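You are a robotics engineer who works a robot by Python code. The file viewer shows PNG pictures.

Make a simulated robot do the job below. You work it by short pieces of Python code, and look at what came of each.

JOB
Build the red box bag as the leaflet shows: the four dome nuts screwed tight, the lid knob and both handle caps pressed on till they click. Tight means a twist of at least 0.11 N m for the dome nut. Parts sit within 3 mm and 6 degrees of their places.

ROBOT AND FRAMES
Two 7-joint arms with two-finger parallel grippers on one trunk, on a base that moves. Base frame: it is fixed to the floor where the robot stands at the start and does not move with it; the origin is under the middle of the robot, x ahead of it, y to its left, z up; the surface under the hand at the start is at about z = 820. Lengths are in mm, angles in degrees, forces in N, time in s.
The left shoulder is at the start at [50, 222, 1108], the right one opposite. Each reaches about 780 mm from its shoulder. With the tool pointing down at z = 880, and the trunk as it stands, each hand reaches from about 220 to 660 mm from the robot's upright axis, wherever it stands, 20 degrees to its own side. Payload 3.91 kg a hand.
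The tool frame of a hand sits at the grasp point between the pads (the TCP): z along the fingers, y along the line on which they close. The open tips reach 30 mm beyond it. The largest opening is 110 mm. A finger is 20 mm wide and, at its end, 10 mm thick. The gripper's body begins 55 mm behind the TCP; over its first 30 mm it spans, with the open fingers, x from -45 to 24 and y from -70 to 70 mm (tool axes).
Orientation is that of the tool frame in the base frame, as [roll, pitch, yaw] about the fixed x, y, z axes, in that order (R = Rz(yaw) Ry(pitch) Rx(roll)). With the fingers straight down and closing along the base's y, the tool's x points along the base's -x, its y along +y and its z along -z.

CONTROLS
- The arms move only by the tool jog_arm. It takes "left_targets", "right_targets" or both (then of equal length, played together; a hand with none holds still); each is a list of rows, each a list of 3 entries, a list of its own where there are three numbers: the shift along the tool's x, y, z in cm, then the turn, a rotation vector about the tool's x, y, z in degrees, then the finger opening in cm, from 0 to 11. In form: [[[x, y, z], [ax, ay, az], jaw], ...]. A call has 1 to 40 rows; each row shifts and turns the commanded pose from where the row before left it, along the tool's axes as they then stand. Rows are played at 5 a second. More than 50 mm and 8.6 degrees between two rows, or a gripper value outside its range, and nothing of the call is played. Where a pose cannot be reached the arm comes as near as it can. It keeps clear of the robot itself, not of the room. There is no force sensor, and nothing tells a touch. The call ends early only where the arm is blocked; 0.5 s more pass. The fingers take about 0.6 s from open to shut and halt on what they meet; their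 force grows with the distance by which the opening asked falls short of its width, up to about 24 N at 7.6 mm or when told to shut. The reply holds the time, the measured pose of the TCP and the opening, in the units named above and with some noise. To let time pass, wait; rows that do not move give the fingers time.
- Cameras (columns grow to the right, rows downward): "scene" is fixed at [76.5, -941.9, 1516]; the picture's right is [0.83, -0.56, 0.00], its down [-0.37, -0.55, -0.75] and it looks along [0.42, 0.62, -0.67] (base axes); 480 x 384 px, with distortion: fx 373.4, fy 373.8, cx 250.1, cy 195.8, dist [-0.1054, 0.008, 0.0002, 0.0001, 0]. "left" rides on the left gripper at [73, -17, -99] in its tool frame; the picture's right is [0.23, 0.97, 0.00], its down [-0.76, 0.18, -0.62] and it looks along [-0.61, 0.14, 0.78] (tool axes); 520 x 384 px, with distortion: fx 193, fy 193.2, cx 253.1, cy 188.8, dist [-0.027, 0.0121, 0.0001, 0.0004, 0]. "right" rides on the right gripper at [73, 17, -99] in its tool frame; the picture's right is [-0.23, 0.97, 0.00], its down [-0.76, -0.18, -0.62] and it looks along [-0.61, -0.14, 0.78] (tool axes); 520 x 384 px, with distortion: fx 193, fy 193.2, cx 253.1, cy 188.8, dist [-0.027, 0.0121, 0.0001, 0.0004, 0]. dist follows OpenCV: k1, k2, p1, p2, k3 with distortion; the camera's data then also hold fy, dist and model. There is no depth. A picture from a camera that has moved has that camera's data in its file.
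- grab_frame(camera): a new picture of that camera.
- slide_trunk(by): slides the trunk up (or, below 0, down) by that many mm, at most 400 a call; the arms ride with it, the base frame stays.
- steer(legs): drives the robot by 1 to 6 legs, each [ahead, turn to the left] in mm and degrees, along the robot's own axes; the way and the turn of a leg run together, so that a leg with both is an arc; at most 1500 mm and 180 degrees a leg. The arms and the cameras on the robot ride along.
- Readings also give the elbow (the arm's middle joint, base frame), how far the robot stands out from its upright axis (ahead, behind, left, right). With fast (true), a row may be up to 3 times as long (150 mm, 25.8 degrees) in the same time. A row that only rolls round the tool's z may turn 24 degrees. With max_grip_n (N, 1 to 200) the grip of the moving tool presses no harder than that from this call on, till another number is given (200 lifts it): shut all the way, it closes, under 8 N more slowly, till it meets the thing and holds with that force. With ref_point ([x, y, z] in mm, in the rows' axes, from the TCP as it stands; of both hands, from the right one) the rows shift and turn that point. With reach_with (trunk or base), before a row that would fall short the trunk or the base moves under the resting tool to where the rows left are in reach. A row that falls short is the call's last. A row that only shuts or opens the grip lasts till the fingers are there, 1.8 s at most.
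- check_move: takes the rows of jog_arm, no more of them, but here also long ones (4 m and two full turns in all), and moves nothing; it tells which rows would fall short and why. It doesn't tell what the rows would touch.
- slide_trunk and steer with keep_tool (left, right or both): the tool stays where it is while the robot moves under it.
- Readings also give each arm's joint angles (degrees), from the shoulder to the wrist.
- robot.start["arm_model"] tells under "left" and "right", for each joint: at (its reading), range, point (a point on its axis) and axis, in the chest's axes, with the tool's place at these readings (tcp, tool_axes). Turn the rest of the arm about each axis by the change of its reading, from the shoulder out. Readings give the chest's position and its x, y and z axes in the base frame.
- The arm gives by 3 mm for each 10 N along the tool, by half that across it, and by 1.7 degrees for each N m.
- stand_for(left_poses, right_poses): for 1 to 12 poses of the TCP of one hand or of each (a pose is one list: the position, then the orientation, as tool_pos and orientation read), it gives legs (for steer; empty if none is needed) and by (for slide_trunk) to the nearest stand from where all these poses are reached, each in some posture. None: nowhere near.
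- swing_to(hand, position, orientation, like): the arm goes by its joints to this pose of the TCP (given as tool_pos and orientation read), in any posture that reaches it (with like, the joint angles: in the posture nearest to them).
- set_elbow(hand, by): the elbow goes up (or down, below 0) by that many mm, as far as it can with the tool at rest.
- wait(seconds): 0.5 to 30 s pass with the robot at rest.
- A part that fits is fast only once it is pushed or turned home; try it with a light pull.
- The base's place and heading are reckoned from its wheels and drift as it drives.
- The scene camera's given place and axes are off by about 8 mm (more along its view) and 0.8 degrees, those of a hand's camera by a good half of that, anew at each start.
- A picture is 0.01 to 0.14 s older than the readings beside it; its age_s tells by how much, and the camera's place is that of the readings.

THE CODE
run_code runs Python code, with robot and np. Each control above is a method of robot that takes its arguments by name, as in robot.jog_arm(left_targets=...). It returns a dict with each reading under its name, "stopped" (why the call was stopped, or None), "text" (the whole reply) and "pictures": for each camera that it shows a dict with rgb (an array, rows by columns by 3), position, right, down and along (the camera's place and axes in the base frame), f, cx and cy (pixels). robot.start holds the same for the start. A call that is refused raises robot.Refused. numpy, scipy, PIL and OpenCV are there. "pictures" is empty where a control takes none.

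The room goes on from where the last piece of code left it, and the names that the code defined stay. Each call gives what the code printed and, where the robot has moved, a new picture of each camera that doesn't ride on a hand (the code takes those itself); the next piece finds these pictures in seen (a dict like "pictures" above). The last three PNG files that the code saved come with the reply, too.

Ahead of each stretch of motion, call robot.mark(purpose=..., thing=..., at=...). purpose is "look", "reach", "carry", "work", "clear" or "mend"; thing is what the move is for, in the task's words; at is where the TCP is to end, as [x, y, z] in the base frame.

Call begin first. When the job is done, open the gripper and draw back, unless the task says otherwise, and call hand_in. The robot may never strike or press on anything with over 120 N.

Request:
begin()

```text
The code runs in /workdir/runs/start0.
clock: 0.0
left_tool_pos: [386.3, 114.4, 1128.4]
left_orientation: [179.9, 0.0, -179.9]
left_gripper_width: 109.8
left_joint angles: [106.5, 31.0, -69.8, 98.9, -69.8, 115.1, -105.0]
left_elbow: [303.2, 359.0, 1190.7]
right_tool_pos: [418.2, -277.9, 1154.9]
right_orientation: [179.9, 0.0, 180.0]
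right_gripper_width: 110.1
right_joint angles: [122.4, 51.5, -89.4, 90.4, -68.2, 115.2, -136.1]
right_elbow: [220.3, -441.0, 1215.7]
trunk travel left (down, up): [-350.0, 132.0]
robot x, y, heading: [1.7, 1.5, 0.2]
stands out: [466.0, 293.0, 427.0, 505.0]
chest position: [0.0, -1.1, 1108.8]
chest axes: [[1.0, 0.0, 0.0], [0.0, 1.0, 0.0], [0.0, 0.0, 1.0]]
at 0 s; pictures: scene
```

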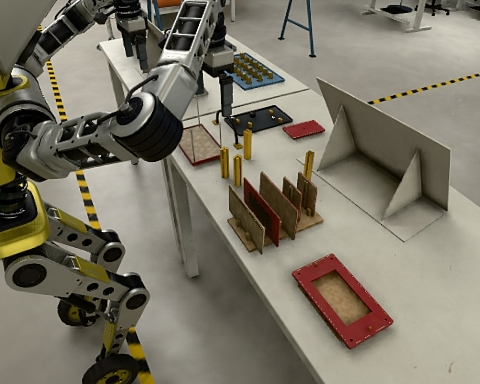

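```python
from PIL import Image
import cv2, pickle
print(robot.start.keys())
print(robot.start['text'])
print(robot.start['arm_model'])
P={}
for c in ['scene','left','right']:
    r=robot.grab_frame(camera=c)
    p=r['pictures'][c]; P[c]=p
    print({k:v for k,v in p.items() if k!='rgb'})
    im=Image.fromarray(p['rgb']); im=im.resize((im.width*3,im.height*3),Image.LANCZOS); im.save(f'{c}0.png')
```

```text
dict_keys(['stopped', 'text', 'clock', 'left_tool_pos', 'left_orientation', 'left_gripper_width', 'left_joint angles', 'left_elbow', 'right_tool_pos', 'right_orientation', 'right_gripper_width', 'right_joint angles', 'right_elbow', 'trunk travel left (down, up)', 'robot x, y, heading', 'stands out', 'chest position', 'chest axes', 'pictures', 'arm_model'])
clock: 0.0
left_tool_pos: [386.3, 114.4, 1128.4]
left_orientation: [179.9, 0.0, -179.9]
left_gripper_width: 109.8
left_joint angles: [106.5, 31.0, -69.8, 98.9, -69.8, 115.1, -105.0]
left_elbow: [303.2, 359.0, 1190.7]
right_tool_pos: [418.2, -277.9, 1154.9]
right_orientation: [179.9, 0.0, 180.0]
right_gripper_width: 110.1
right_joint angles: [122.4, 51.5, -89.4, 90.4, -68.2, 115.2, -136.1]
right_elbow: [220.3, -441.0, 1215.7]
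trunk travel left (down, up): [-350.0, 132.0]
robot x, y, heading: [1.7, 1.5, 0.2]
stands out: [466.0, 293.0, 427.0, 505.0]
chest position: [0.0, -1.1, 1108.8]
chest axes: [[1.0, 0.0, 0.0], [0.0, 1.0, 0.0], [0.0, 0.0, 1.0]]
{'left': {'at': [106.47, 31.0, -69.82, 98.9, -69.82, 115.08, -104.95], 'range': [[-66.0, 170.0], [-23.0, 147.0], [-147.0, 147.0], [2.0, 144.0], [-164.0, 164.0], [-115.0, 115.0], [-172.0, 172.0]], 'point': [[50.0, 157.8, 0.0], [50.0, 222.2, 0.0], [123.4, 268.2, 21.7], [301.9, 359.4, 81.7], [340.9, 286.5, 127.1], [386.8, 115.3, 210.2], [386.8, 115.2, 155.2]], 'axis': [[0.0, -1.0, 0.0], [-0.2835, 0.0, 0.959], [-0.822, -0.5151, -0.243], [0.4365, -0.2956, -0.8498], [-0.2343, 0.8745, -0.4246], [0.9659, 0.2589, 0.0002], [-0.0004, 0.0008, 1.0]], 'slides': [False, False, False, False, False, False, False], 'tcp': [386.9, 115.1, 20.2], 'tool_axes': [[-1.0, -0.0009, -0.0004], [-0.0009, 1.0, -0.0008], [0.0004, -0.0008, -1.0]]}, 'right': {'at': [122.38, 51.55, -89.42, 90.35, -68.23, 115.16, -136.06], 'range': [[-66.0, 170.0], [-23.0, 147.0], [-147.0, 147.0], [2.0, 144.0], [-164.0, 164.0], [-115.0, 115.0], [-172.0, 172.0]], 'point': [[50.0, -157.8, 0.0], [50.0, -222.2, 0.0], [96.9, -292.2, 29.7], [219.4, -442.9, 107.7], [290.1, -400.7, 153.6], [418.0, -278.0, 237.0], [418.0, -278.0, 182.0]], 'axis': [[0.0, -1.0, 0.0], [0.5355, 0.0, -0.8445], [0.5252, -0.7831, 0.333], [-0.5422, -0.0063, 0.8402], [0.6526, 0.6266, 0.4259], [-0.6925, 0.7214, -0.0001], [0.0007, 0.0005, -1.0]], 'slides': [False, False, False, False, False, False, False], 'tcp': [418.1, -277.9, 47.0], 'tool_axes': [[-1.0, 0.0019, -0.0007], [0.0019, 1.0, 0.0005], [0.0007, 0.0005, -1.0]]}}
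{'position': array([  76.5, -941.9, 1516. ]), 'right': array([ 0.8289, -0.5594,  0.    ]), 'down': array([-0.3729, -0.5526, -0.7454]), 'along': array([ 0.417 ,  0.6178, -0.6666]), 'f': 373.4, 'cx': 250.1, 'cy': 195.8, 'fy': 373.8, 'dist': array([-1.054e-01,  8.000e-03,  2.000e-04,  1.000e-04,  0.000e+00]), 'model': 'radial', 'age_s': 0.096}
{'position': array([ 312.8,   97.9, 1227.3]), 'right': array([-0.228 ,  0.9736, -0.    ]), 'down': array([0.7613, 0.1783, 0.6235]), 'along': array([ 0.607 ,  0.1421, -0.7818]), 'f': 193.0, 'cx': 253.1, 'cy': 188.8, 'fy': 193.2, 'dist': array([-0.027 ,  0.0121,  0.0001,  0.0004,  0.    ]), 'model': 'radial', 'age_s': 0.045}
{'position': array([ 345.4, -259.5, 1255.4]), 'right': array([0.2297, 0.9733, 0.0012]), 'down': array([ 0.7611, -0.1805,  0.6229]), 'along': array([ 0.6066, -0.1421, -0.7823]), 'f': 193.0, 'cx': 253.1, 'cy': 188.8, 'fy': 193.2, 'dist': array([-0.027 ,  0.0121,  0.0001,  0.0004,  0.    ]), 'model': 'radial', 'age_s': 0.023}
at 0 s; pictures: scene0.png, left0.png, right0.png
```

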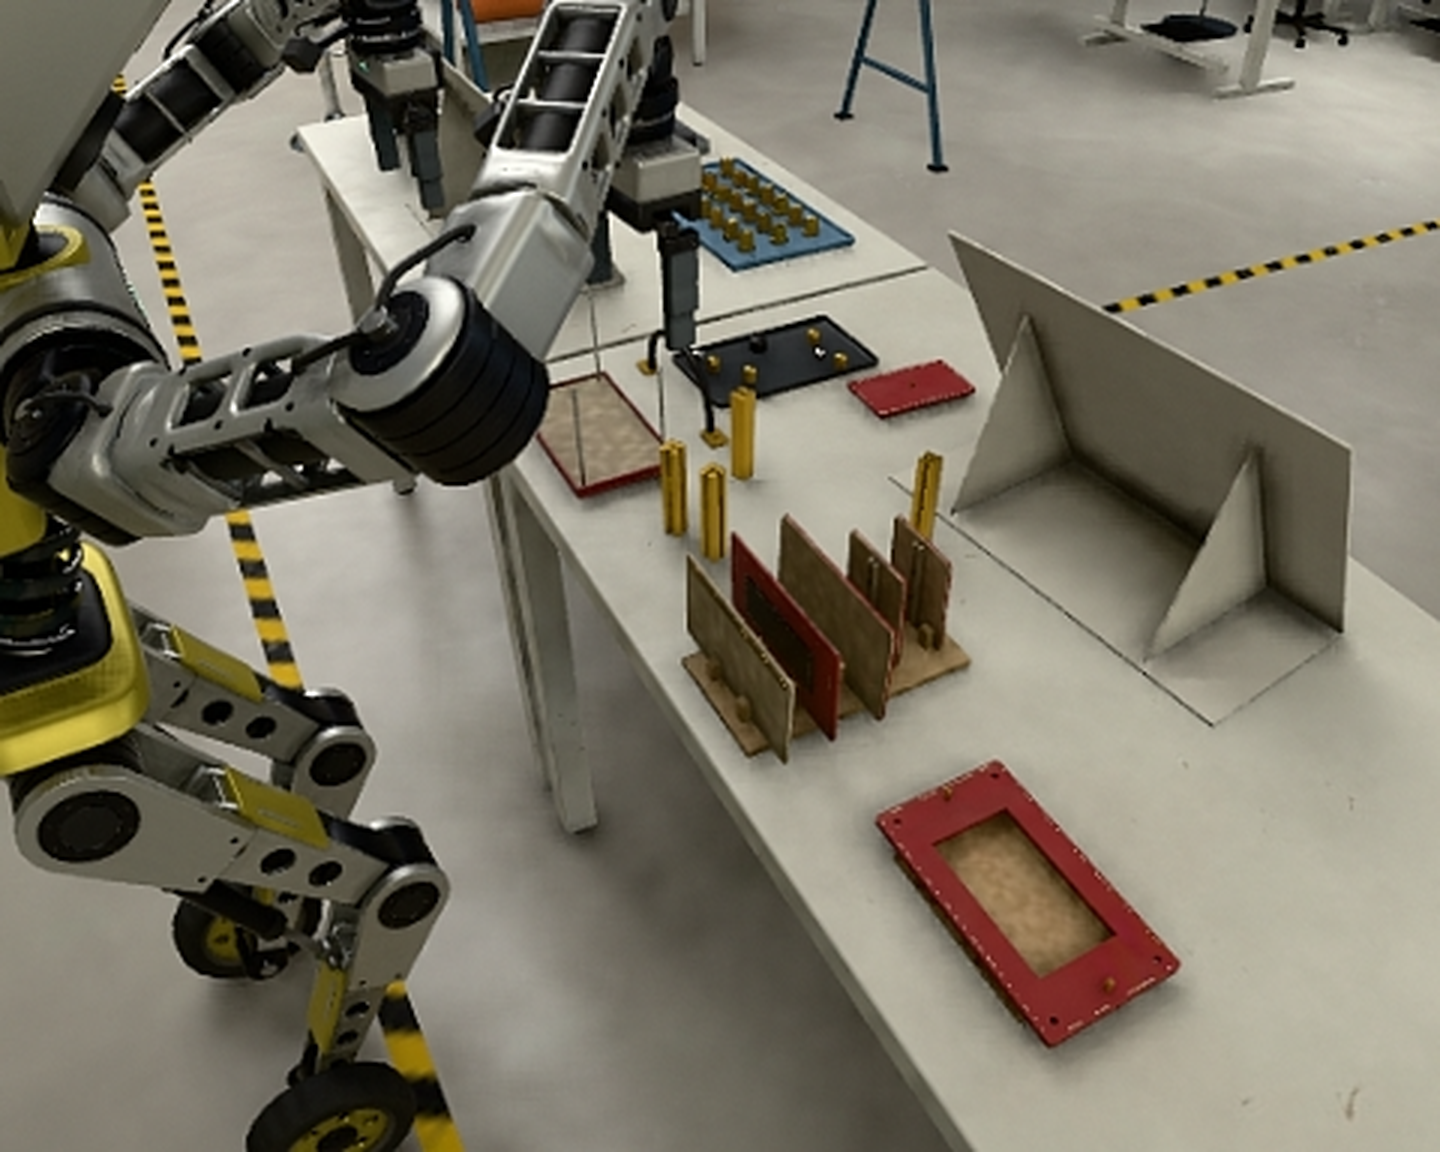

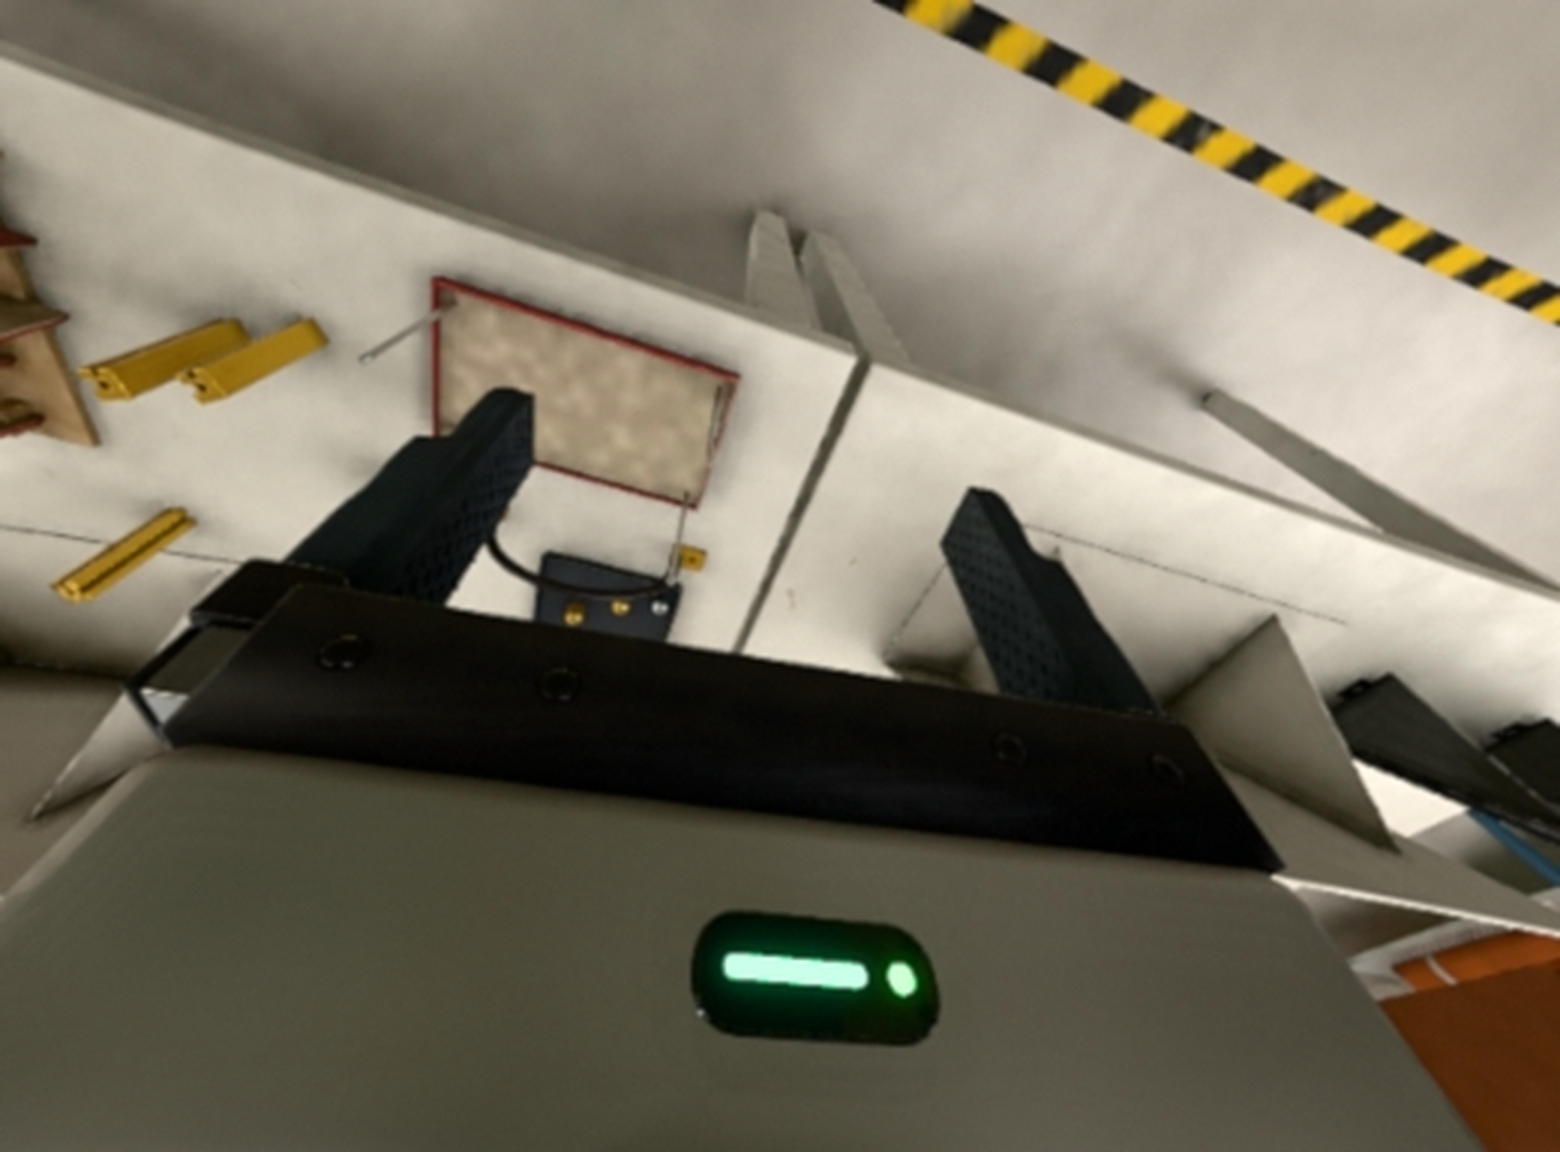

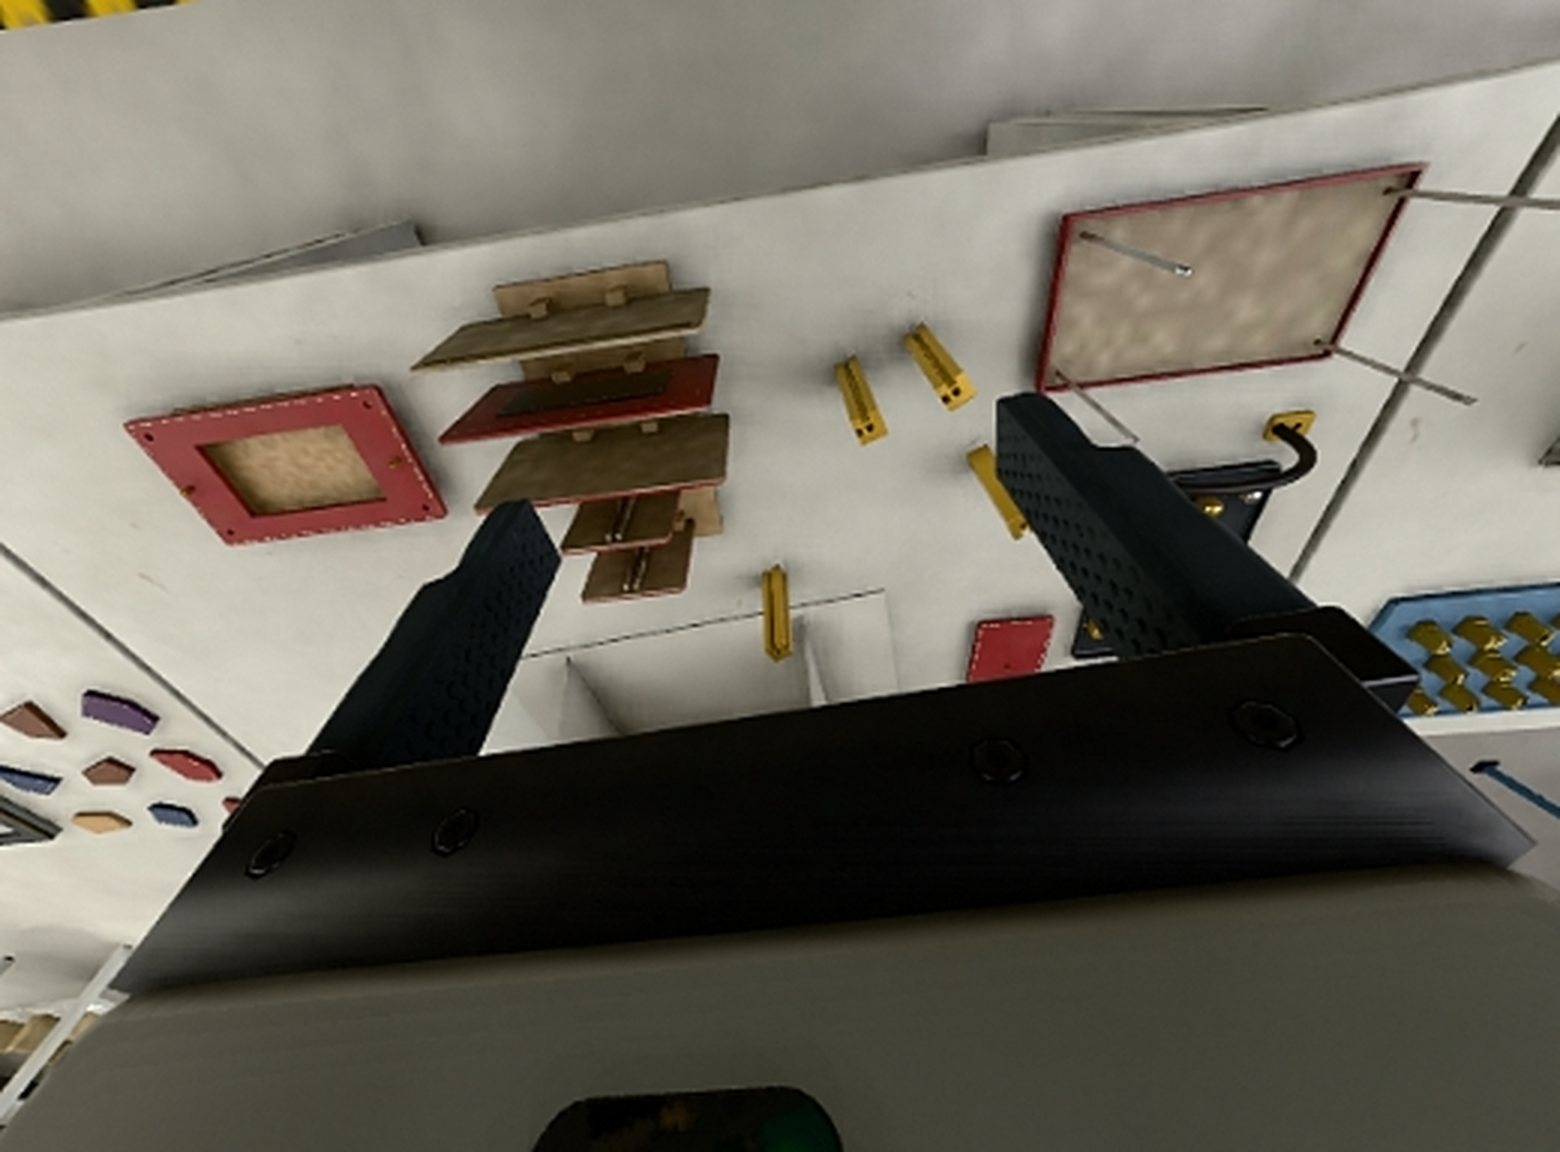

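```python
from scipy.spatial.transform import Rotation as Rot
def Kd(p):
    return np.array([[p['f'],0,p['cx']],[0,p['fy'],p['cy']],[0,0,1.]]), np.array(p['dist'],float)
def ray(p,u,v):
    K,d=Kd(p)
    x,y=cv2.undistortPointsIter(np.array([[[u,v]]],float),K,d,None,None,(3,50,1e-9))[0,0]
    r=np.array(p['right'])*x+np.array(p['down'])*y+np.array(p['along'])
    return np.array(p['position'],float), r/np.linalg.norm(r)
def onz(p,u,v,z):
    o,r=ray(p,u,v); return o+r*(z-o[2])/r[2]
def proj(p,X):
    X=np.atleast_2d(np.array(X,float))-np.array(p['position'])
    Rm=np.array([p['right'],p['down'],p['along']])
    K,d=Kd(p)
    c=X@Rm.T
    return cv2.projectPoints(c,np.zeros(3),np.zeros(3),K,d)[0][:,0]
def tri(obs):
    A=np.zeros((3,3));b=np.zeros(3);rs=[]
    for p,u,v in obs:
        o,r=ray(p,u,v);M=np.eye(3)-np.outer(r,r);A+=M;b+=M@o;rs.append((o,M))
    X=np.linalg.solve(A,b)
    return X,[float(np.linalg.norm(M@(X-o))) for o,M in rs]
np.set_printoptions(precision=1,suppress=True)
def s3(u,v): return ((u+.5)/3-.5,(v+.5)/3-.5)
S=P['scene'];L=P['left'];R_=P['right']
for n,uv in dict(standA=(890,478),standB=(1213,724),standC=(1343,631),tabfar1=(935,265),tabfar2=(1440,620),tabnear=(970,1150),tabnear2=(510,470),frame1=(877,820),frame2=(998,760),frame3=(1182,965),frame4=(1052,1046),lid=(912,388),tray=(775,360),base1=(582,495),base2=(603,372),post1=(675,533),post2=(713,558),post3=(742,477),rack1=(683,660),rack2=(750,755),rack3=(970,660)).items():
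    print(n,onz(S,*s3(*uv),820))
# board top right corner assuming same y as the bottom corner
c=onz(S,*s3(1343,631),820)
o,r=ray(S,*s3(1350,450)); print(o+r*(c[1]-o[1])/r[1])
for n,uv in dict(b1=(1062,214),b2=(1427,163),b3=(1335,355),b4=(1037,392),standA=(885,590)).items():
    print(n,onz(R_,*s3(*uv),828))
```

```text
standA [ 729.9 -234.3  820. ]
standB [ 736.7 -653.4  820. ]
standC [ 930.8 -650.4  820. ]
tabfar1 [1104.7  121.8  820. ]
tabfar2 [1024.7 -696.6  820. ]
tabnear [ 335.4 -796.8  820. ]
tabnear2 [404.7   3.4 820. ]
frame1 [ 443.5 -569.2  820. ]
frame2 [ 560.5 -578.1  820. ]
frame3 [ 540.5 -787.1  820. ]
frame4 [ 424.4 -776.7  820. ]
lid [ 865.2 -110.3  820. ]
tray [768.2  31.5 820. ]
base1 [447.9 -79.5 820. ]
base2 [581.9 124.4 820. ]
post1 [ 495.3 -186.8  820. ]
post2 [ 505.9 -239.9  820. ]
post3 [ 601.8 -146.1  820. ]
rack1 [ 410.3 -341.   820. ]
rack2 [ 399.2 -462.   820. ]
rack3 [ 617.8 -481.4  820. ]
[ 785.8 -650.4 1076.8]
b1 [439.9 -82.7 828. ]
b2 [463.8 131.  828. ]
b3 [579.5 122.3 828. ]
b4 [558.8 -91.8 828. ]
standA [ 732.2 -225.3  828. ]
at 0 s; pictures: none, as the robot has not moved
```

```python
def avg(c,n=8):
    fr=[robot.grab_frame(camera=c)['pictures'][c] for _ in range(n)]
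    p=dict(fr[-1]); p['rgb']=np.mean([f['rgb'].astype(np.float32) for f in fr],0)
    for k in ['position','right','down','along']:
        p[k]=np.mean([f[k] for f in fr],0)
    return p
def crop(p,box,sc,name,gamma=1.0,grid=True,marks=None):
    from PIL import ImageDraw
    u0,v0,u1,v1=box
    M=np.array([[1/sc,0,u0],[0,1/sc,v0]])
    im=cv2.warpAffine(np.asarray(p['rgb'],np.float32),M,(int((u1-u0)*sc),int((v1-v0)*sc)),flags=cv2.INTER_CUBIC|cv2.WARP_INVERSE_MAP)
    im=(np.clip(im/255,0,1)**gamma*255).astype(np.uint8)
    I=Image.fromarray(im);D=ImageDraw.Draw(I)
    if grid:
        st=5 if sc>=12 else (10 if sc>=5 else 20)
        for u in range(int(np.ceil(u0/st))*st,int(u1),st):
            D.line([((u-u0)*sc,0),((u-u0)*sc,8)],fill=(0,255,255));D.text(((u-u0)*sc+2,8),str(u),fill=(0,255,255))
        for v in range(int(np.ceil(v0/st))*st,int(v1),st):
            D.line([(0,(v-v0)*sc),(8,(v-v0)*sc)],fill=(0,255,255));D.text((10,(v-v0)*sc-4),str(v),fill=(0,255,255))
    if marks is not None:
        for (u,v) in marks:
            x,y=(u-u0)*sc,(v-v0)*sc
            D.line([(x-5,y),(x+5,y)],fill=(0,255,0));D.line([(x,y-5),(x,y+5)],fill=(0,255,0))
    if name: I.save(name)
    return I
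S=avg('scene',12);L=avg('left',12);R_=avg('right',12)
S0,L0,R0=S,L,R_
crop(S,(160,90,340,270),7,'a.png',0.8)
crop(S,(0,100,240,384),4,'b.png',0.7)
crop(R_,(130,70,340,230),7,'c.png',0.8)
for n,uv in dict(lt1=(297,128),lt2=(680,105)).items(): print(n,onz(S,*s3(*uv),820))
for n,uv,z in [('lwheel',(225,925),100),('rwheel',(340,1135),100),('leg',(580,828),0)]: print(n,onz(S,*s3(*uv),z))
```

```text
lt1 [ 529.3 1231.7  820. ]
lt2 [1160.8  903.7  820. ]
lwheel [-84.5 190.4 100. ]
rwheel [ -45.4 -195.4  100. ]
leg [459.7 130.5   0. ]
at 0 s; pictures: a.png, b.png, c.png
```

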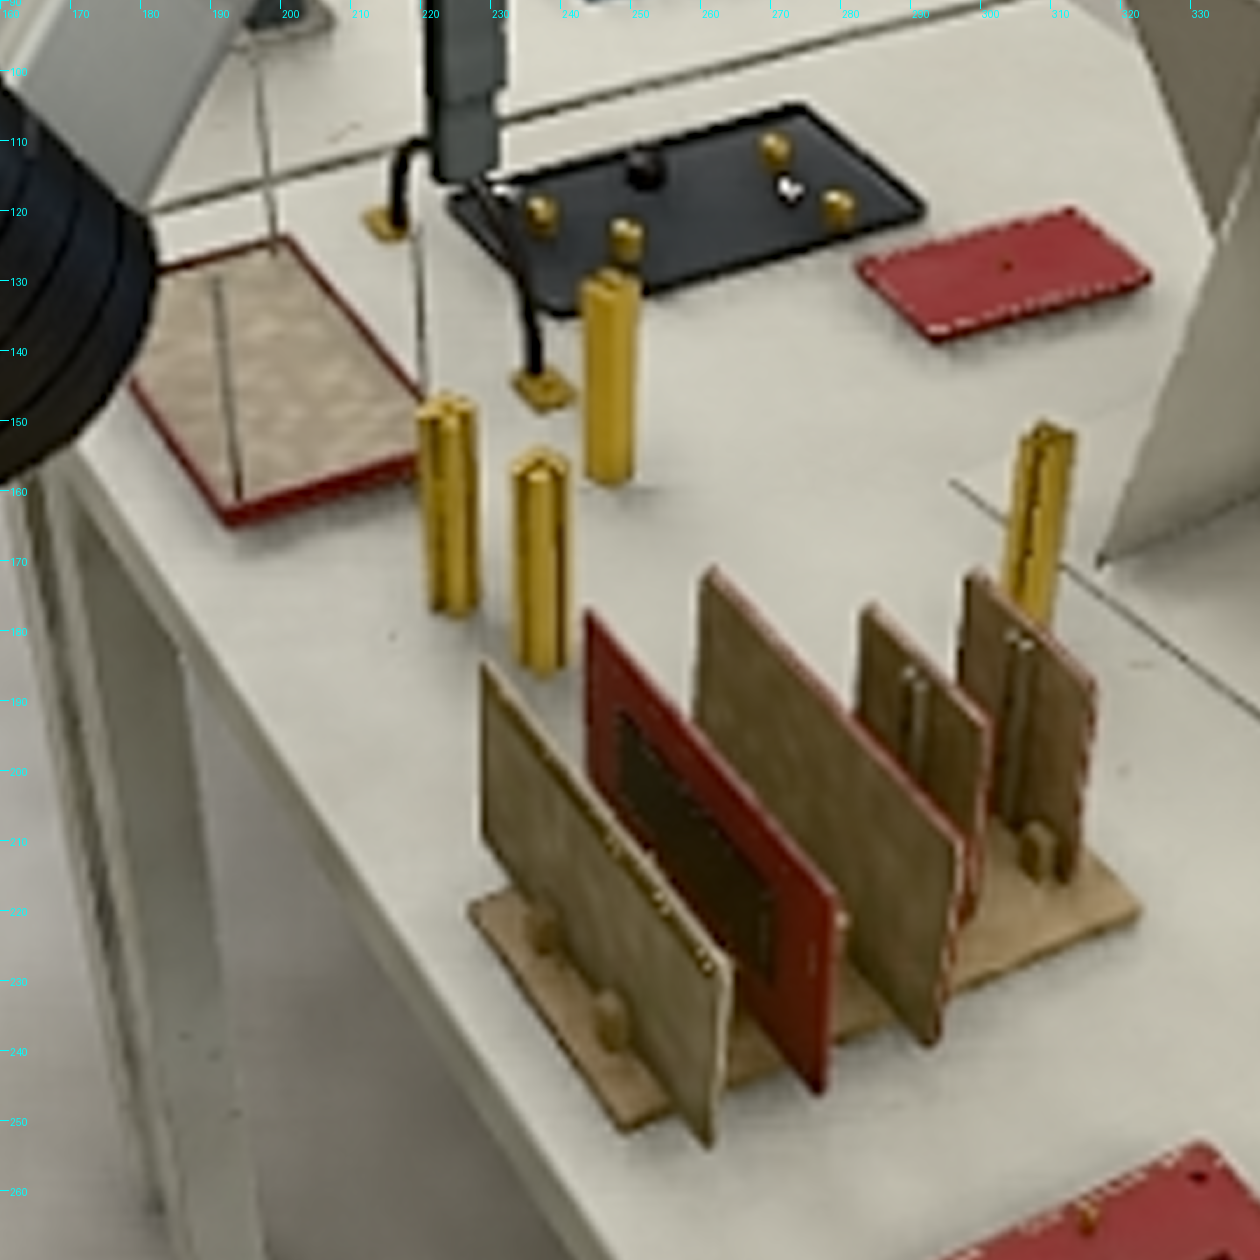

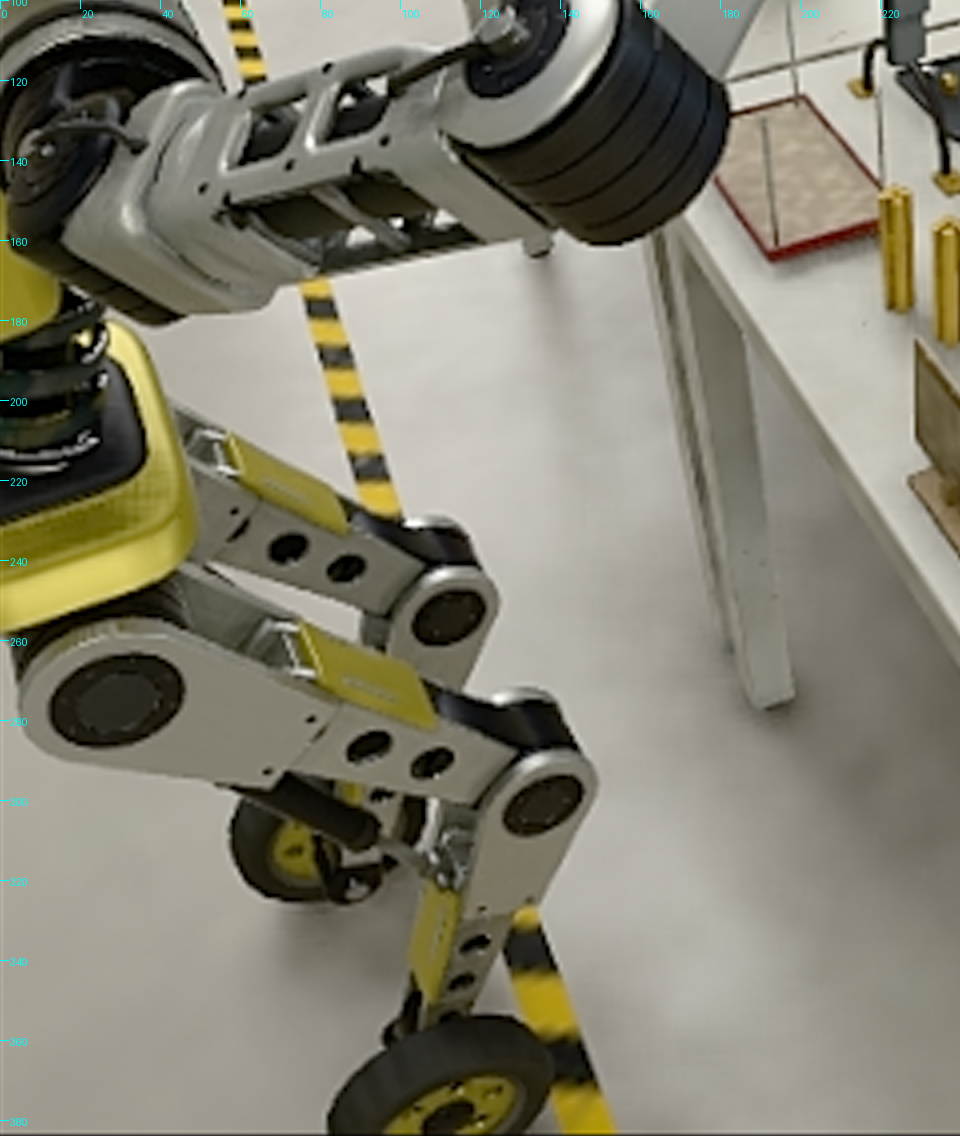

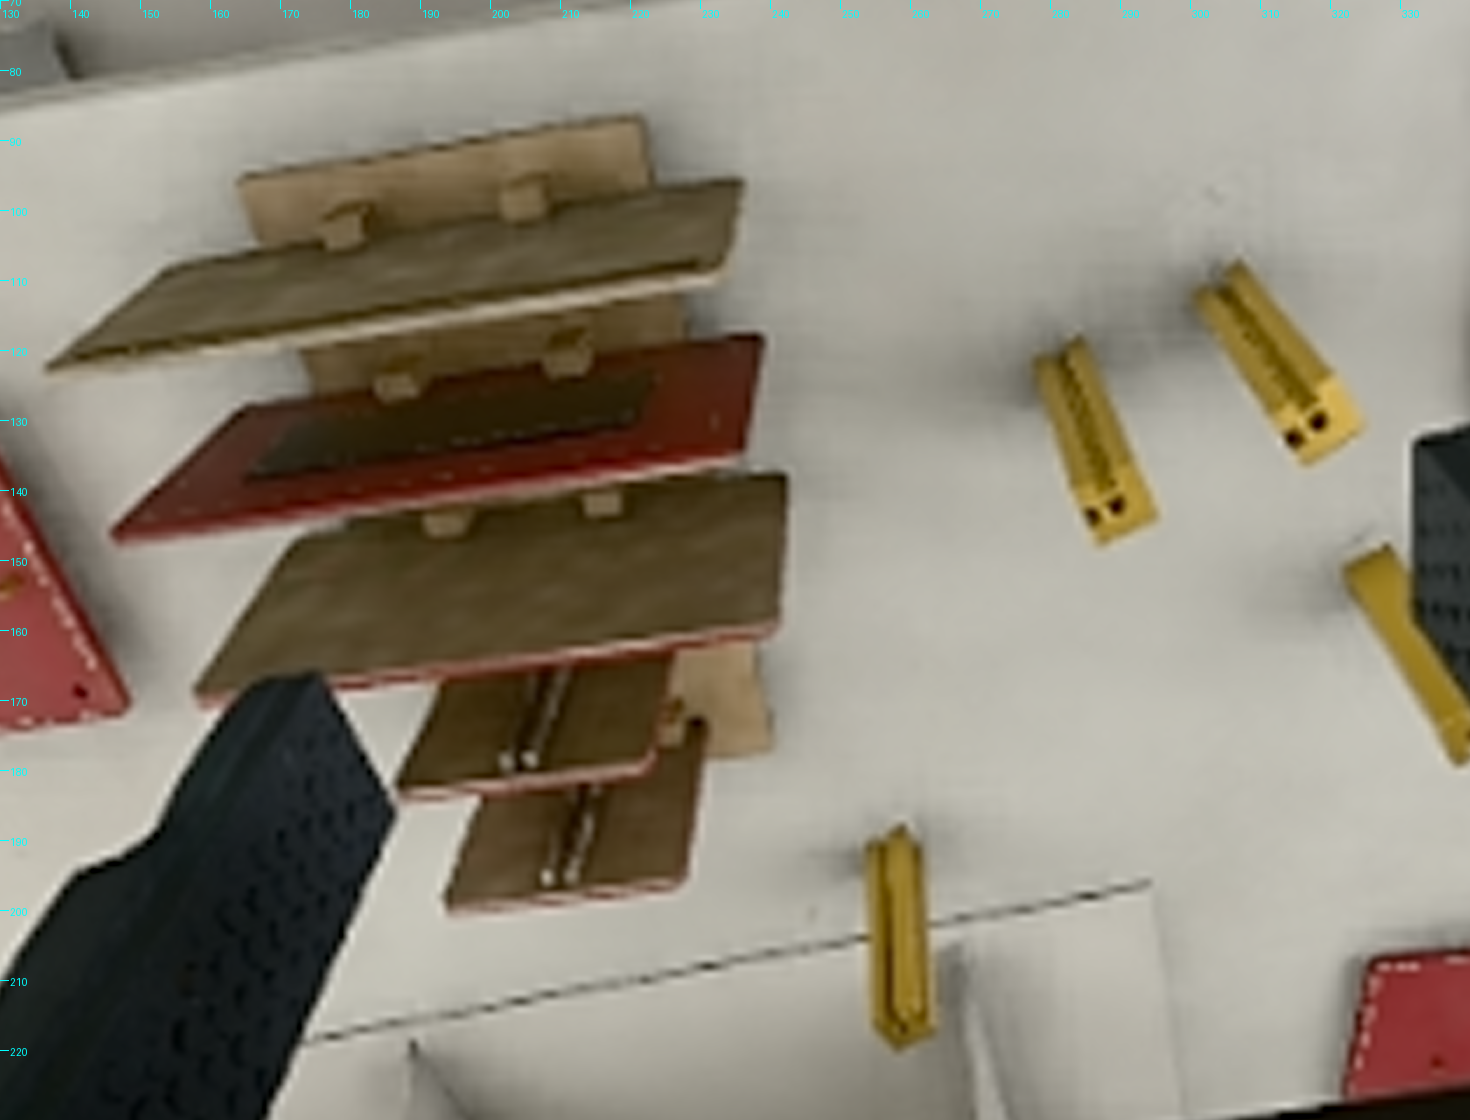

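```python
def ony(p,u,v,y):
    o,r=ray(p,u,v); return o+r*(y-o[1])/r[1]
for y in (-80,-110,-140):
    print('pelvis',y,ony(S,48,235,y),ony(S,37,213,y),'knee',ony(S,150,292,y),'hip',ony(S,29,276,y-40))
for y in (80,110,140): print('pelvis L',y,ony(S,33,181,y),'kneeL',ony(S,125,250,y))
print('board top-left',tri([(S,*s3(950,233)),(L,*s3(35,820))]))
# table near edge from the right camera
for uv in [(0,322),(420,246),(985,155),(1560,60)]: print(onz(R_,*s3(*uv),820))
for uv in [(0,52),(860,350),(1560,590)]: print(onz(L,*s3(*uv),820))
AM=robot.start['arm_model']
def fk(h,q):
    m=AM[h];T=np.eye(4);pts=[]
    for i in range(7):
        a=np.array(m['axis'][i]);a/=np.linalg.norm(a);p=np.array(m['point'][i])
        pts.append(T[:3,:3]@p+T[:3,3])
        Rm=Rot.from_rotvec(a*np.radians(q[i]-m['at'][i])).as_matrix()
        Ti=np.eye(4);Ti[:3,:3]=Rm;Ti[:3,3]=p-Rm@p;T=T@Ti
    return T[:3,:3]@np.array(m['tcp'])+T[:3,3], T[:3,:3]@np.array(m['tool_axes']).T, np.array(pts)
for h in ('left','right'): print(fk(h,AM[h]['at']))
print(robot.stand_for(right_poses=[[[950,-440,1120],[180,0,0]]])['text'] if False else '')
try:
    print(robot.stand_for(right_poses=[[950,-440,1120,180,0,0]])['text'])
except Exception as e: print(e)
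help(robot)
```

```text
pelvis -80 [-10.2 -80.  776.5] [ -9.1 -80.  860.2] knee [206.1 -80.  329.6] hip [ -99.8 -120.   700.5]
pelvis -110 [  -7.2 -110.   802.3] [  -6.2 -110.   883. ] knee [ 201.5 -110.   370.8] hip [ -93.4 -150.   730.3]
pelvis -140 [  -4.2 -140.   828. ] [  -3.2 -140.   905.8] knee [ 197.  -140.   412.1] hip [ -86.9 -180.   760. ]
pelvis L 80 [  5.  80. 852.] kneeL [189.6  80.  424.4]
pelvis L 110 [  2.9 110.  832.5] kneeL [192.9 110.  392.4]
pelvis L 140 [  0.8 140.  813. ] kneeL [196.2 140.  360.3]
board top-left (array([ 750.4, -251.6, 1070.8]), [22.190156715266014, 22.19015671526646])
[ 336.  -821.1  820. ]
[ 361.5 -498.   820. ]
[ 397.9 -128.5  820. ]
[431.7 182.9 820. ]
[ 383.7 -295.3  820. ]
[425.3 195.3 820. ]
[484.9 905.  820. ]
(array([386.9, 115.1,  20.2]), array([[-1., -0.,  0.],
       [-0.,  1., -0.],
       [-0., -0., -1.]]), array([[ 50. , 157.8,   0. ],
       [ 50. , 222.2,   0. ],
       [123.4, 268.2,  21.7],
       [301.9, 359.4,  81.7],
       [340.9, 286.5, 127.1],
       [386.8, 115.3, 210.2],
       [386.8, 115.2, 155.2]]))
(array([ 418.1, -277.9,   47. ]), array([[-1.,  0.,  0.],
       [ 0.,  1.,  0.],
       [-0.,  0., -1.]]), array([[  50. , -157.8,    0. ],
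       [  50. , -222.2,    0. ],
       [  96.9, -292.2,   29.7],
       [ 219.4, -442.9,  107.7],
       [ 290.1, -400.7,  153.6],
       [ 418. , -278. ,  237. ],
       [ 418. , -278. ,  182. ]]))

legs: [[0.0, -23.6], [1309.8, 0.0], [0.0, -66.4]]
by: -200.0
Help on Robot in module __main__ object:

class Robot(builtins.object)
 |  Methods defined here:
 |
 |  __getattr__(self, name)
 |
 |  __init__(self)
 |      Initialize self.  See help(type(self)) for accurate signature.
 |
 |  ----------------------------------------------------------------------
 |  Data descriptors defined here:
 |
 |  __dict__
 |      dictionary for instance variables
 |
 |  __weakref__
 |      list of weak references to the object
 |
 |  ----------------------------------------------------------------------
 |  Data and other attributes defined here:
 |
 |  Refused = <class '__main__.Refused'>
at 0 s; pictures: scene
```

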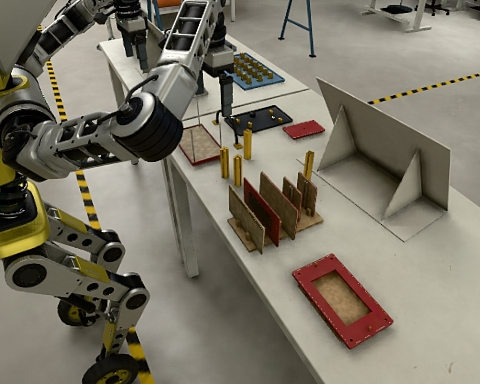

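```python
from scipy.optimize import least_squares, minimize
print(ony(S,*s3(950,233),-234), ony(S,*s3(950,233),-250))
def Rz(a): return Rot.from_euler('z',a,degrees=True).as_matrix()
def RPY(o): return Rot.from_euler('xyz',o,degrees=True).as_matrix()
def rpy(R): return Rot.from_matrix(R).as_euler('xyz',degrees=True)
def ik(h,pos,R,chest,head,q0=None,tries=6,seed=0):
    C=Rz(head);pl=C.T@(np.array(pos)-np.array(chest));Rl=C.T@R
    rg=np.array(AM[h]['range']);best=None;rs=np.random.RandomState(seed)
    for t in range(tries):
        qi=np.array(q0 if q0 is not None else AM[h]['at'],float) if t==0 else rg[:,0]+rs.rand(7)*(rg[:,1]-rg[:,0])
        qi=np.clip(qi,rg[:,0]+.1,rg[:,1]-.1)
        def f(q):
            p,Rr,_=fk(h,q)
            return np.r_[p-pl,Rot.from_matrix(Rl.T@Rr).as_rotvec()*200,(q-qi)*0.003]
        s=least_squares(f,qi,bounds=(rg[:,0],rg[:,1]),max_nfev=60)
        e=np.linalg.norm(s.fun[:6])
        if best is None or e<best[0]: best=(e,s.x)
        if e<.5: break
    return best
CAM={}
for h,p in (('left',L),('right',R_)):
    s=1 if h=='right' else -1
    Rt=RPY(robot.start[h+'_orientation'])
    CAM[h]=(np.array([73,17*s,-99.]),Rt.T@np.array([p['right'],p['down'],p['along']]).T)
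    print(h,CAM[h][1].T.round(4).tolist(), Rt.T@(p['position']-np.array(robot.start[h+'_tool_pos'])))
def campic(h,pos,R):
    t,Rc=CAM[h];A=R@Rc
    p=dict(R0);p.pop('rgb');p.update(position=np.array(pos)+R@t,right=A[:,0],down=A[:,1],along=A[:,2]);return p
BD=np.array([[786,-234,1077],[786,-650,1077],[930,-650,820],[930,-234,820]],float)
for pos,o in [([950,-440,1130],[180,0,0]),([980,-440,1110],[180,0,0]),([970,-440,1100],[180,10,0]),([950,-440,1060],[180,0,0])]:
    R=RPY(o);p=campic('right',pos,R)
    print(pos,o,R[:,0],R[:,2],'cam',p['position'],proj(p,BD).round().tolist())
    for ch,hd in [([250,-200,1238],0),([250,-200,1238],25),([280,-200,1238],35)]:
        print('   ',ch,hd,ik('right',pos,R,ch,hd))
```

```text
[ 775.5 -234.  1081. ] [ 759.7 -250.  1090.9]
left [[0.2263, 0.974, 0.0017], [-0.7616, 0.1781, -0.6232], [-0.6072, 0.1397, 0.782]] [ 73.5 -16.2 -98.9]
right [[-0.2297, 0.9733, 0.0005], [-0.7611, -0.1794, -0.6232], [-0.6066, -0.1435, 0.7821]] [  72.8   18.6 -100.5]
[950, -440, 1130] [180, 0, 0] [1. 0. 0.] [ 0. -0. -1.] cam [1023. -457. 1229.] [[148.0, 270.0], [449.0, 230.0], [368.0, 69.0], [162.0, 121.0]]
    [250, -200, 1238] 0 (np.float64(49.638465381112816), array([ 97.1,   5.4, -86.6,   7.8, -93.7,  87.8,   2.4]))
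    [250, -200, 1238] 25 (np.float64(0.0009586021324007175), array([  88.8,   46. ,  -57.4,   35.6, -117.2,  107.1,   10.1]))
    [280, -200, 1238] 35 (np.float64(0.0006694223368749208), array([  67.1,   70.7,  -37.5,   64.9, -111.3,  113.9,   21.2]))
[980, -440, 1110] [180, 0, 0] [1. 0. 0.] [ 0. -0. -1.] cam [1053. -457. 1209.] [[153.0, 292.0], [453.0, 258.0], [371.0, 89.0], [165.0, 138.0]]
    [250, -200, 1238] 0 (np.float64(69.73576402723216), array([ 94.6,   5.3, -82.8,   7.8, -97.9,  81.9,   2.5]))
    [250, -200, 1238] 25 (np.float64(7.214494948070378), array([ 93.2,  28.6,  32.7,   7.8, -34.7, -97.8, 172. ]))
    [280, -200, 1238] 35 (np.float64(0.0011905717333796659), array([  71.7,   64.9,  -40.7,   52.9, -117.2,  110.2,   14.6]))
[970, -440, 1100] [180, 10, 0] [ 1.   0.  -0.2] [-0.2 -0.  -1. ] cam [1059.1 -457.  1184.8] [[153.0, 274.0], [444.0, 236.0], [378.0, 51.0], [149.0, 111.0]]
    [250, -200, 1238] 0 (np.float64(85.85762930196769), array([ 94.8,   5.3, -95.2,   7.8, -85.4,  87.2,   2.5]))
    [250, -200, 1238] 25 (np.float64(23.121135766018146), array([  91.9,   28.4,   33.3,    7.8,  -35.8, -103.5,  171.9]))
    [280, -200, 1238] 35 (np.float64(0.000946404473812175), array([  79.3,   60.5,  -49.8,   40.4, -115.9,  115. ,    9.9]))
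[950, -440, 1060] [180, 0, 0] [1. 0. 0.] [ 0. -0. -1.] cam [1023. -457. 1159.] [[124.0, 323.0], [512.0, 290.0], [389.0, 75.0], [147.0, 134.0]]
    [250, -200, 1238] 0 (np.float64(46.000640508068365), array([  89.6,    5.2,  -69.8,    7.8, -110.6,   83.2,    2.2]))
    [250, -200, 1238] 25 (np.float64(0.0007883430612935526), array([  78.5,   48. ,  -55.1,   39.9, -115.4,  100.3,   12.2]))
    [280, -200, 1238] 35 (np.float64(0.0006062419211603115), array([  53.3,   72.7,  -35.8,   67.5, -107. ,  102.9,   22.9]))
at 0 s; pictures: none, as the robot has not moved
```

```python
r=robot.grab_frame(camera='right');print(r['text'])
def read(n=6):
    rs=[robot.grab_frame(camera='scene') for _ in range(n)]
    return rs
rs=read(10)
if 'right_tool_pos' in rs[0]:
    for k in ['right_tool_pos','right_orientation','right_gripper_width','robot x, y, heading','chest position']:
        a=np.array([x[k] for x in rs]);print(k,a.mean(0),np.round(a.std(0),2).tolist())
fr=[robot.grab_frame(camera='right')['pictures']['right'] for _ in range(10)]
print(np.round(np.std([f['position'] for f in fr],0),3).tolist(),np.round(np.std([f['along'] for f in fr],0),5).tolist())
print(np.std([f['rgb'].astype(float) for f in fr],0).mean())
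```

```text
taken
[0.0, 0.0, 0.0] [0.0, 0.0, 0.0]
4.352190106396892
at 0 s; pictures: none, as the robot has not moved
```

```python
from scipy.spatial.transform import Slerp
def nomcam(h):
    s=1 if h=='right' else -1
    t=np.array([73,17*s,-99.]);r=np.array([-0.2275*s,0.97378,0]);r/=np.linalg.norm(r)
    a=np.array([-0.6070,-0.1418*s,0.7820]);a-=r*(a@r);a/=np.linalg.norm(a)
    return t,np.array([r,np.cross(a,r),a]).T
NOM={h:nomcam(h) for h in ('left','right')}
def toolpose(h,p=None):
    if p is None: p=robot.grab_frame(camera=h)['pictures'][h]
    A=np.array([p['right'],p['down'],p['along']]).T
    U,_,Vt=np.linalg.svd(A@NOM[h][1].T);R=U@Vt
    return np.array(p['position'])-R@NOM[h][0],R
CMD={};JAW={'left':110.,'right':110.};LAST={}
def sync(hs=('left','right')):
    for h in hs: CMD[h]=toolpose(h)
def show(r,keys=None):
    LAST.update(r)
    for k in keys or ['clock','left_tool_pos','left_orientation','left_gripper_width','left_joint angles','right_tool_pos','right_orientation','right_gripper_width','right_joint angles','robot x, y, heading','chest position','stands out','stopped']:
        print(k,r.get(k))
robot.mark(purpose='look',thing='leaflet',at=[950,-430,1130])
r=robot.slide_trunk(by=125);show(r);print(r['text'])
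S=avg('scene',4)
crop(S,(0,60,240,384),4,'b.png',0.7)
```

```text
clock 2.0
left_tool_pos [387.1, 115.5, 1252.1]
left_orientation [179.9, 0.0, -179.9]
left_gripper_width 109.8
left_joint angles [106.7, 31.0, -70.0, 98.8, -69.7, 115.0, -105.0]
right_tool_pos [418.1, -278.6, 1277.9]
right_orientation [179.9, 0.0, 179.9]
right_gripper_width 110.1
right_joint angles [122.6, 51.5, -89.7, 90.2, -68.1, 115.1, -136.1]
robot x, y, heading [1.7, 1.5, 0.2]
chest position [0.6, -0.3, 1232.0]
stands out [467.0, 293.0, 427.0, 505.0]
stopped None
clock: 2.0
left_tool_pos: [387.1, 115.5, 1252.1]
left_orientation: [179.9, 0.0, -179.9]
left_gripper_width: 109.8
left_joint angles: [106.7, 31.0, -70.0, 98.8, -69.7, 115.0, -105.0]
left_elbow: [300.2, 355.7, 1315.3]
right_tool_pos: [418.1, -278.6, 1277.9]
right_orientation: [179.9, 0.0, 179.9]
right_gripper_width: 110.1
right_joint angles: [122.6, 51.5, -89.7, 90.2, -68.1, 115.1, -136.1]
right_elbow: [217.9, -447.1, 1340.8]
trunk travel left (down, up): [-475.0, 7.0]
robot x, y, heading: [1.7, 1.5, 0.2]
stands out: [467.0, 293.0, 427.0, 505.0]
chest position: [0.6, -0.3, 1232.0]
chest axes: [[1.0, 0.0, -0.0003], [0.0, 1.0, 0.0001], [0.0003, -0.0001, 1.0]]
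at 2 s; pictures: scene, b.png
```

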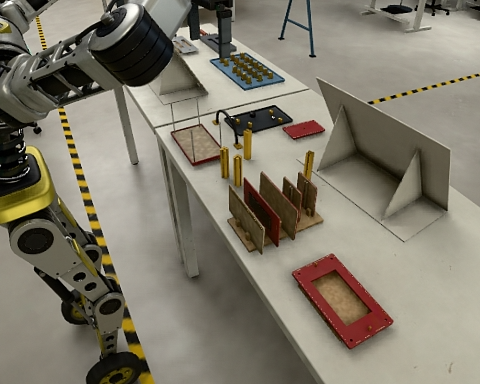

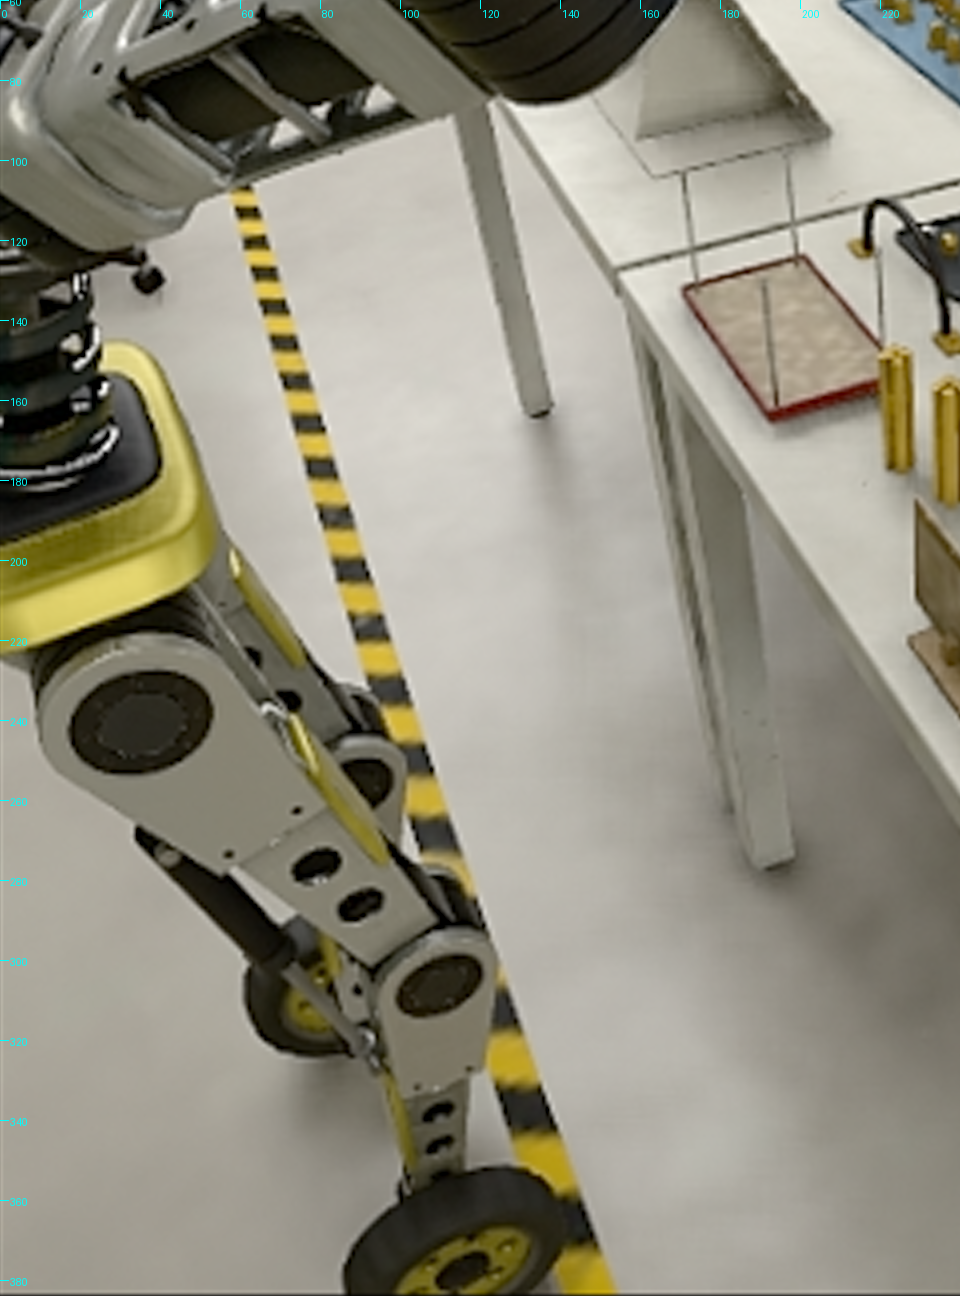

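```python
S1=avg('scene',12);L1=avg('left',10);R1=avg('right',10)
for y in (-110,-150):
    print(y,'hip',ony(S1,35,240,y-20),'thigh',ony(S1,68,236,y),ony(S1,96,274,y),'knee',ony(S1,124,305,y),'pelvis',ony(S1,55,195,y))
print(toolpose('left'),toolpose('right'))
crop(S1,(160,90,340,190),8,'a.png',0.8)
crop(R1,(60,40,460,240),4,'c.png',0.8)
crop(L1,(0,40,300,240),5,'b.png',0.8)
```

```text
-110 hip [ -38.5 -130.   820.4] thigh [  36.9 -110.   771.8] [  61.7 -110.   581.9] knee [ 101.7 -110.   370.9] pelvis [  50.6 -110.   915. ]
-150 hip [ -32.9 -170.   854.7] thigh [  38.8 -150.   807.6] [  62.4 -150.   626.8] knee [ 100.5 -150.   425.9] pelvis [  51.8 -150.   943.9]
(array([ 386.4,  115. , 1253.2]), array([[-1., -0.,  0.],
       [-0.,  1., -0.],
       [-0., -0., -1.]])) (array([ 419.7, -277.8, 1279.4]), array([[-1.,  0.,  0.],
       [ 0.,  1.,  0.],
       [-0.,  0., -1.]]))
at 2 s; pictures: a.png, c.png, b.png
```

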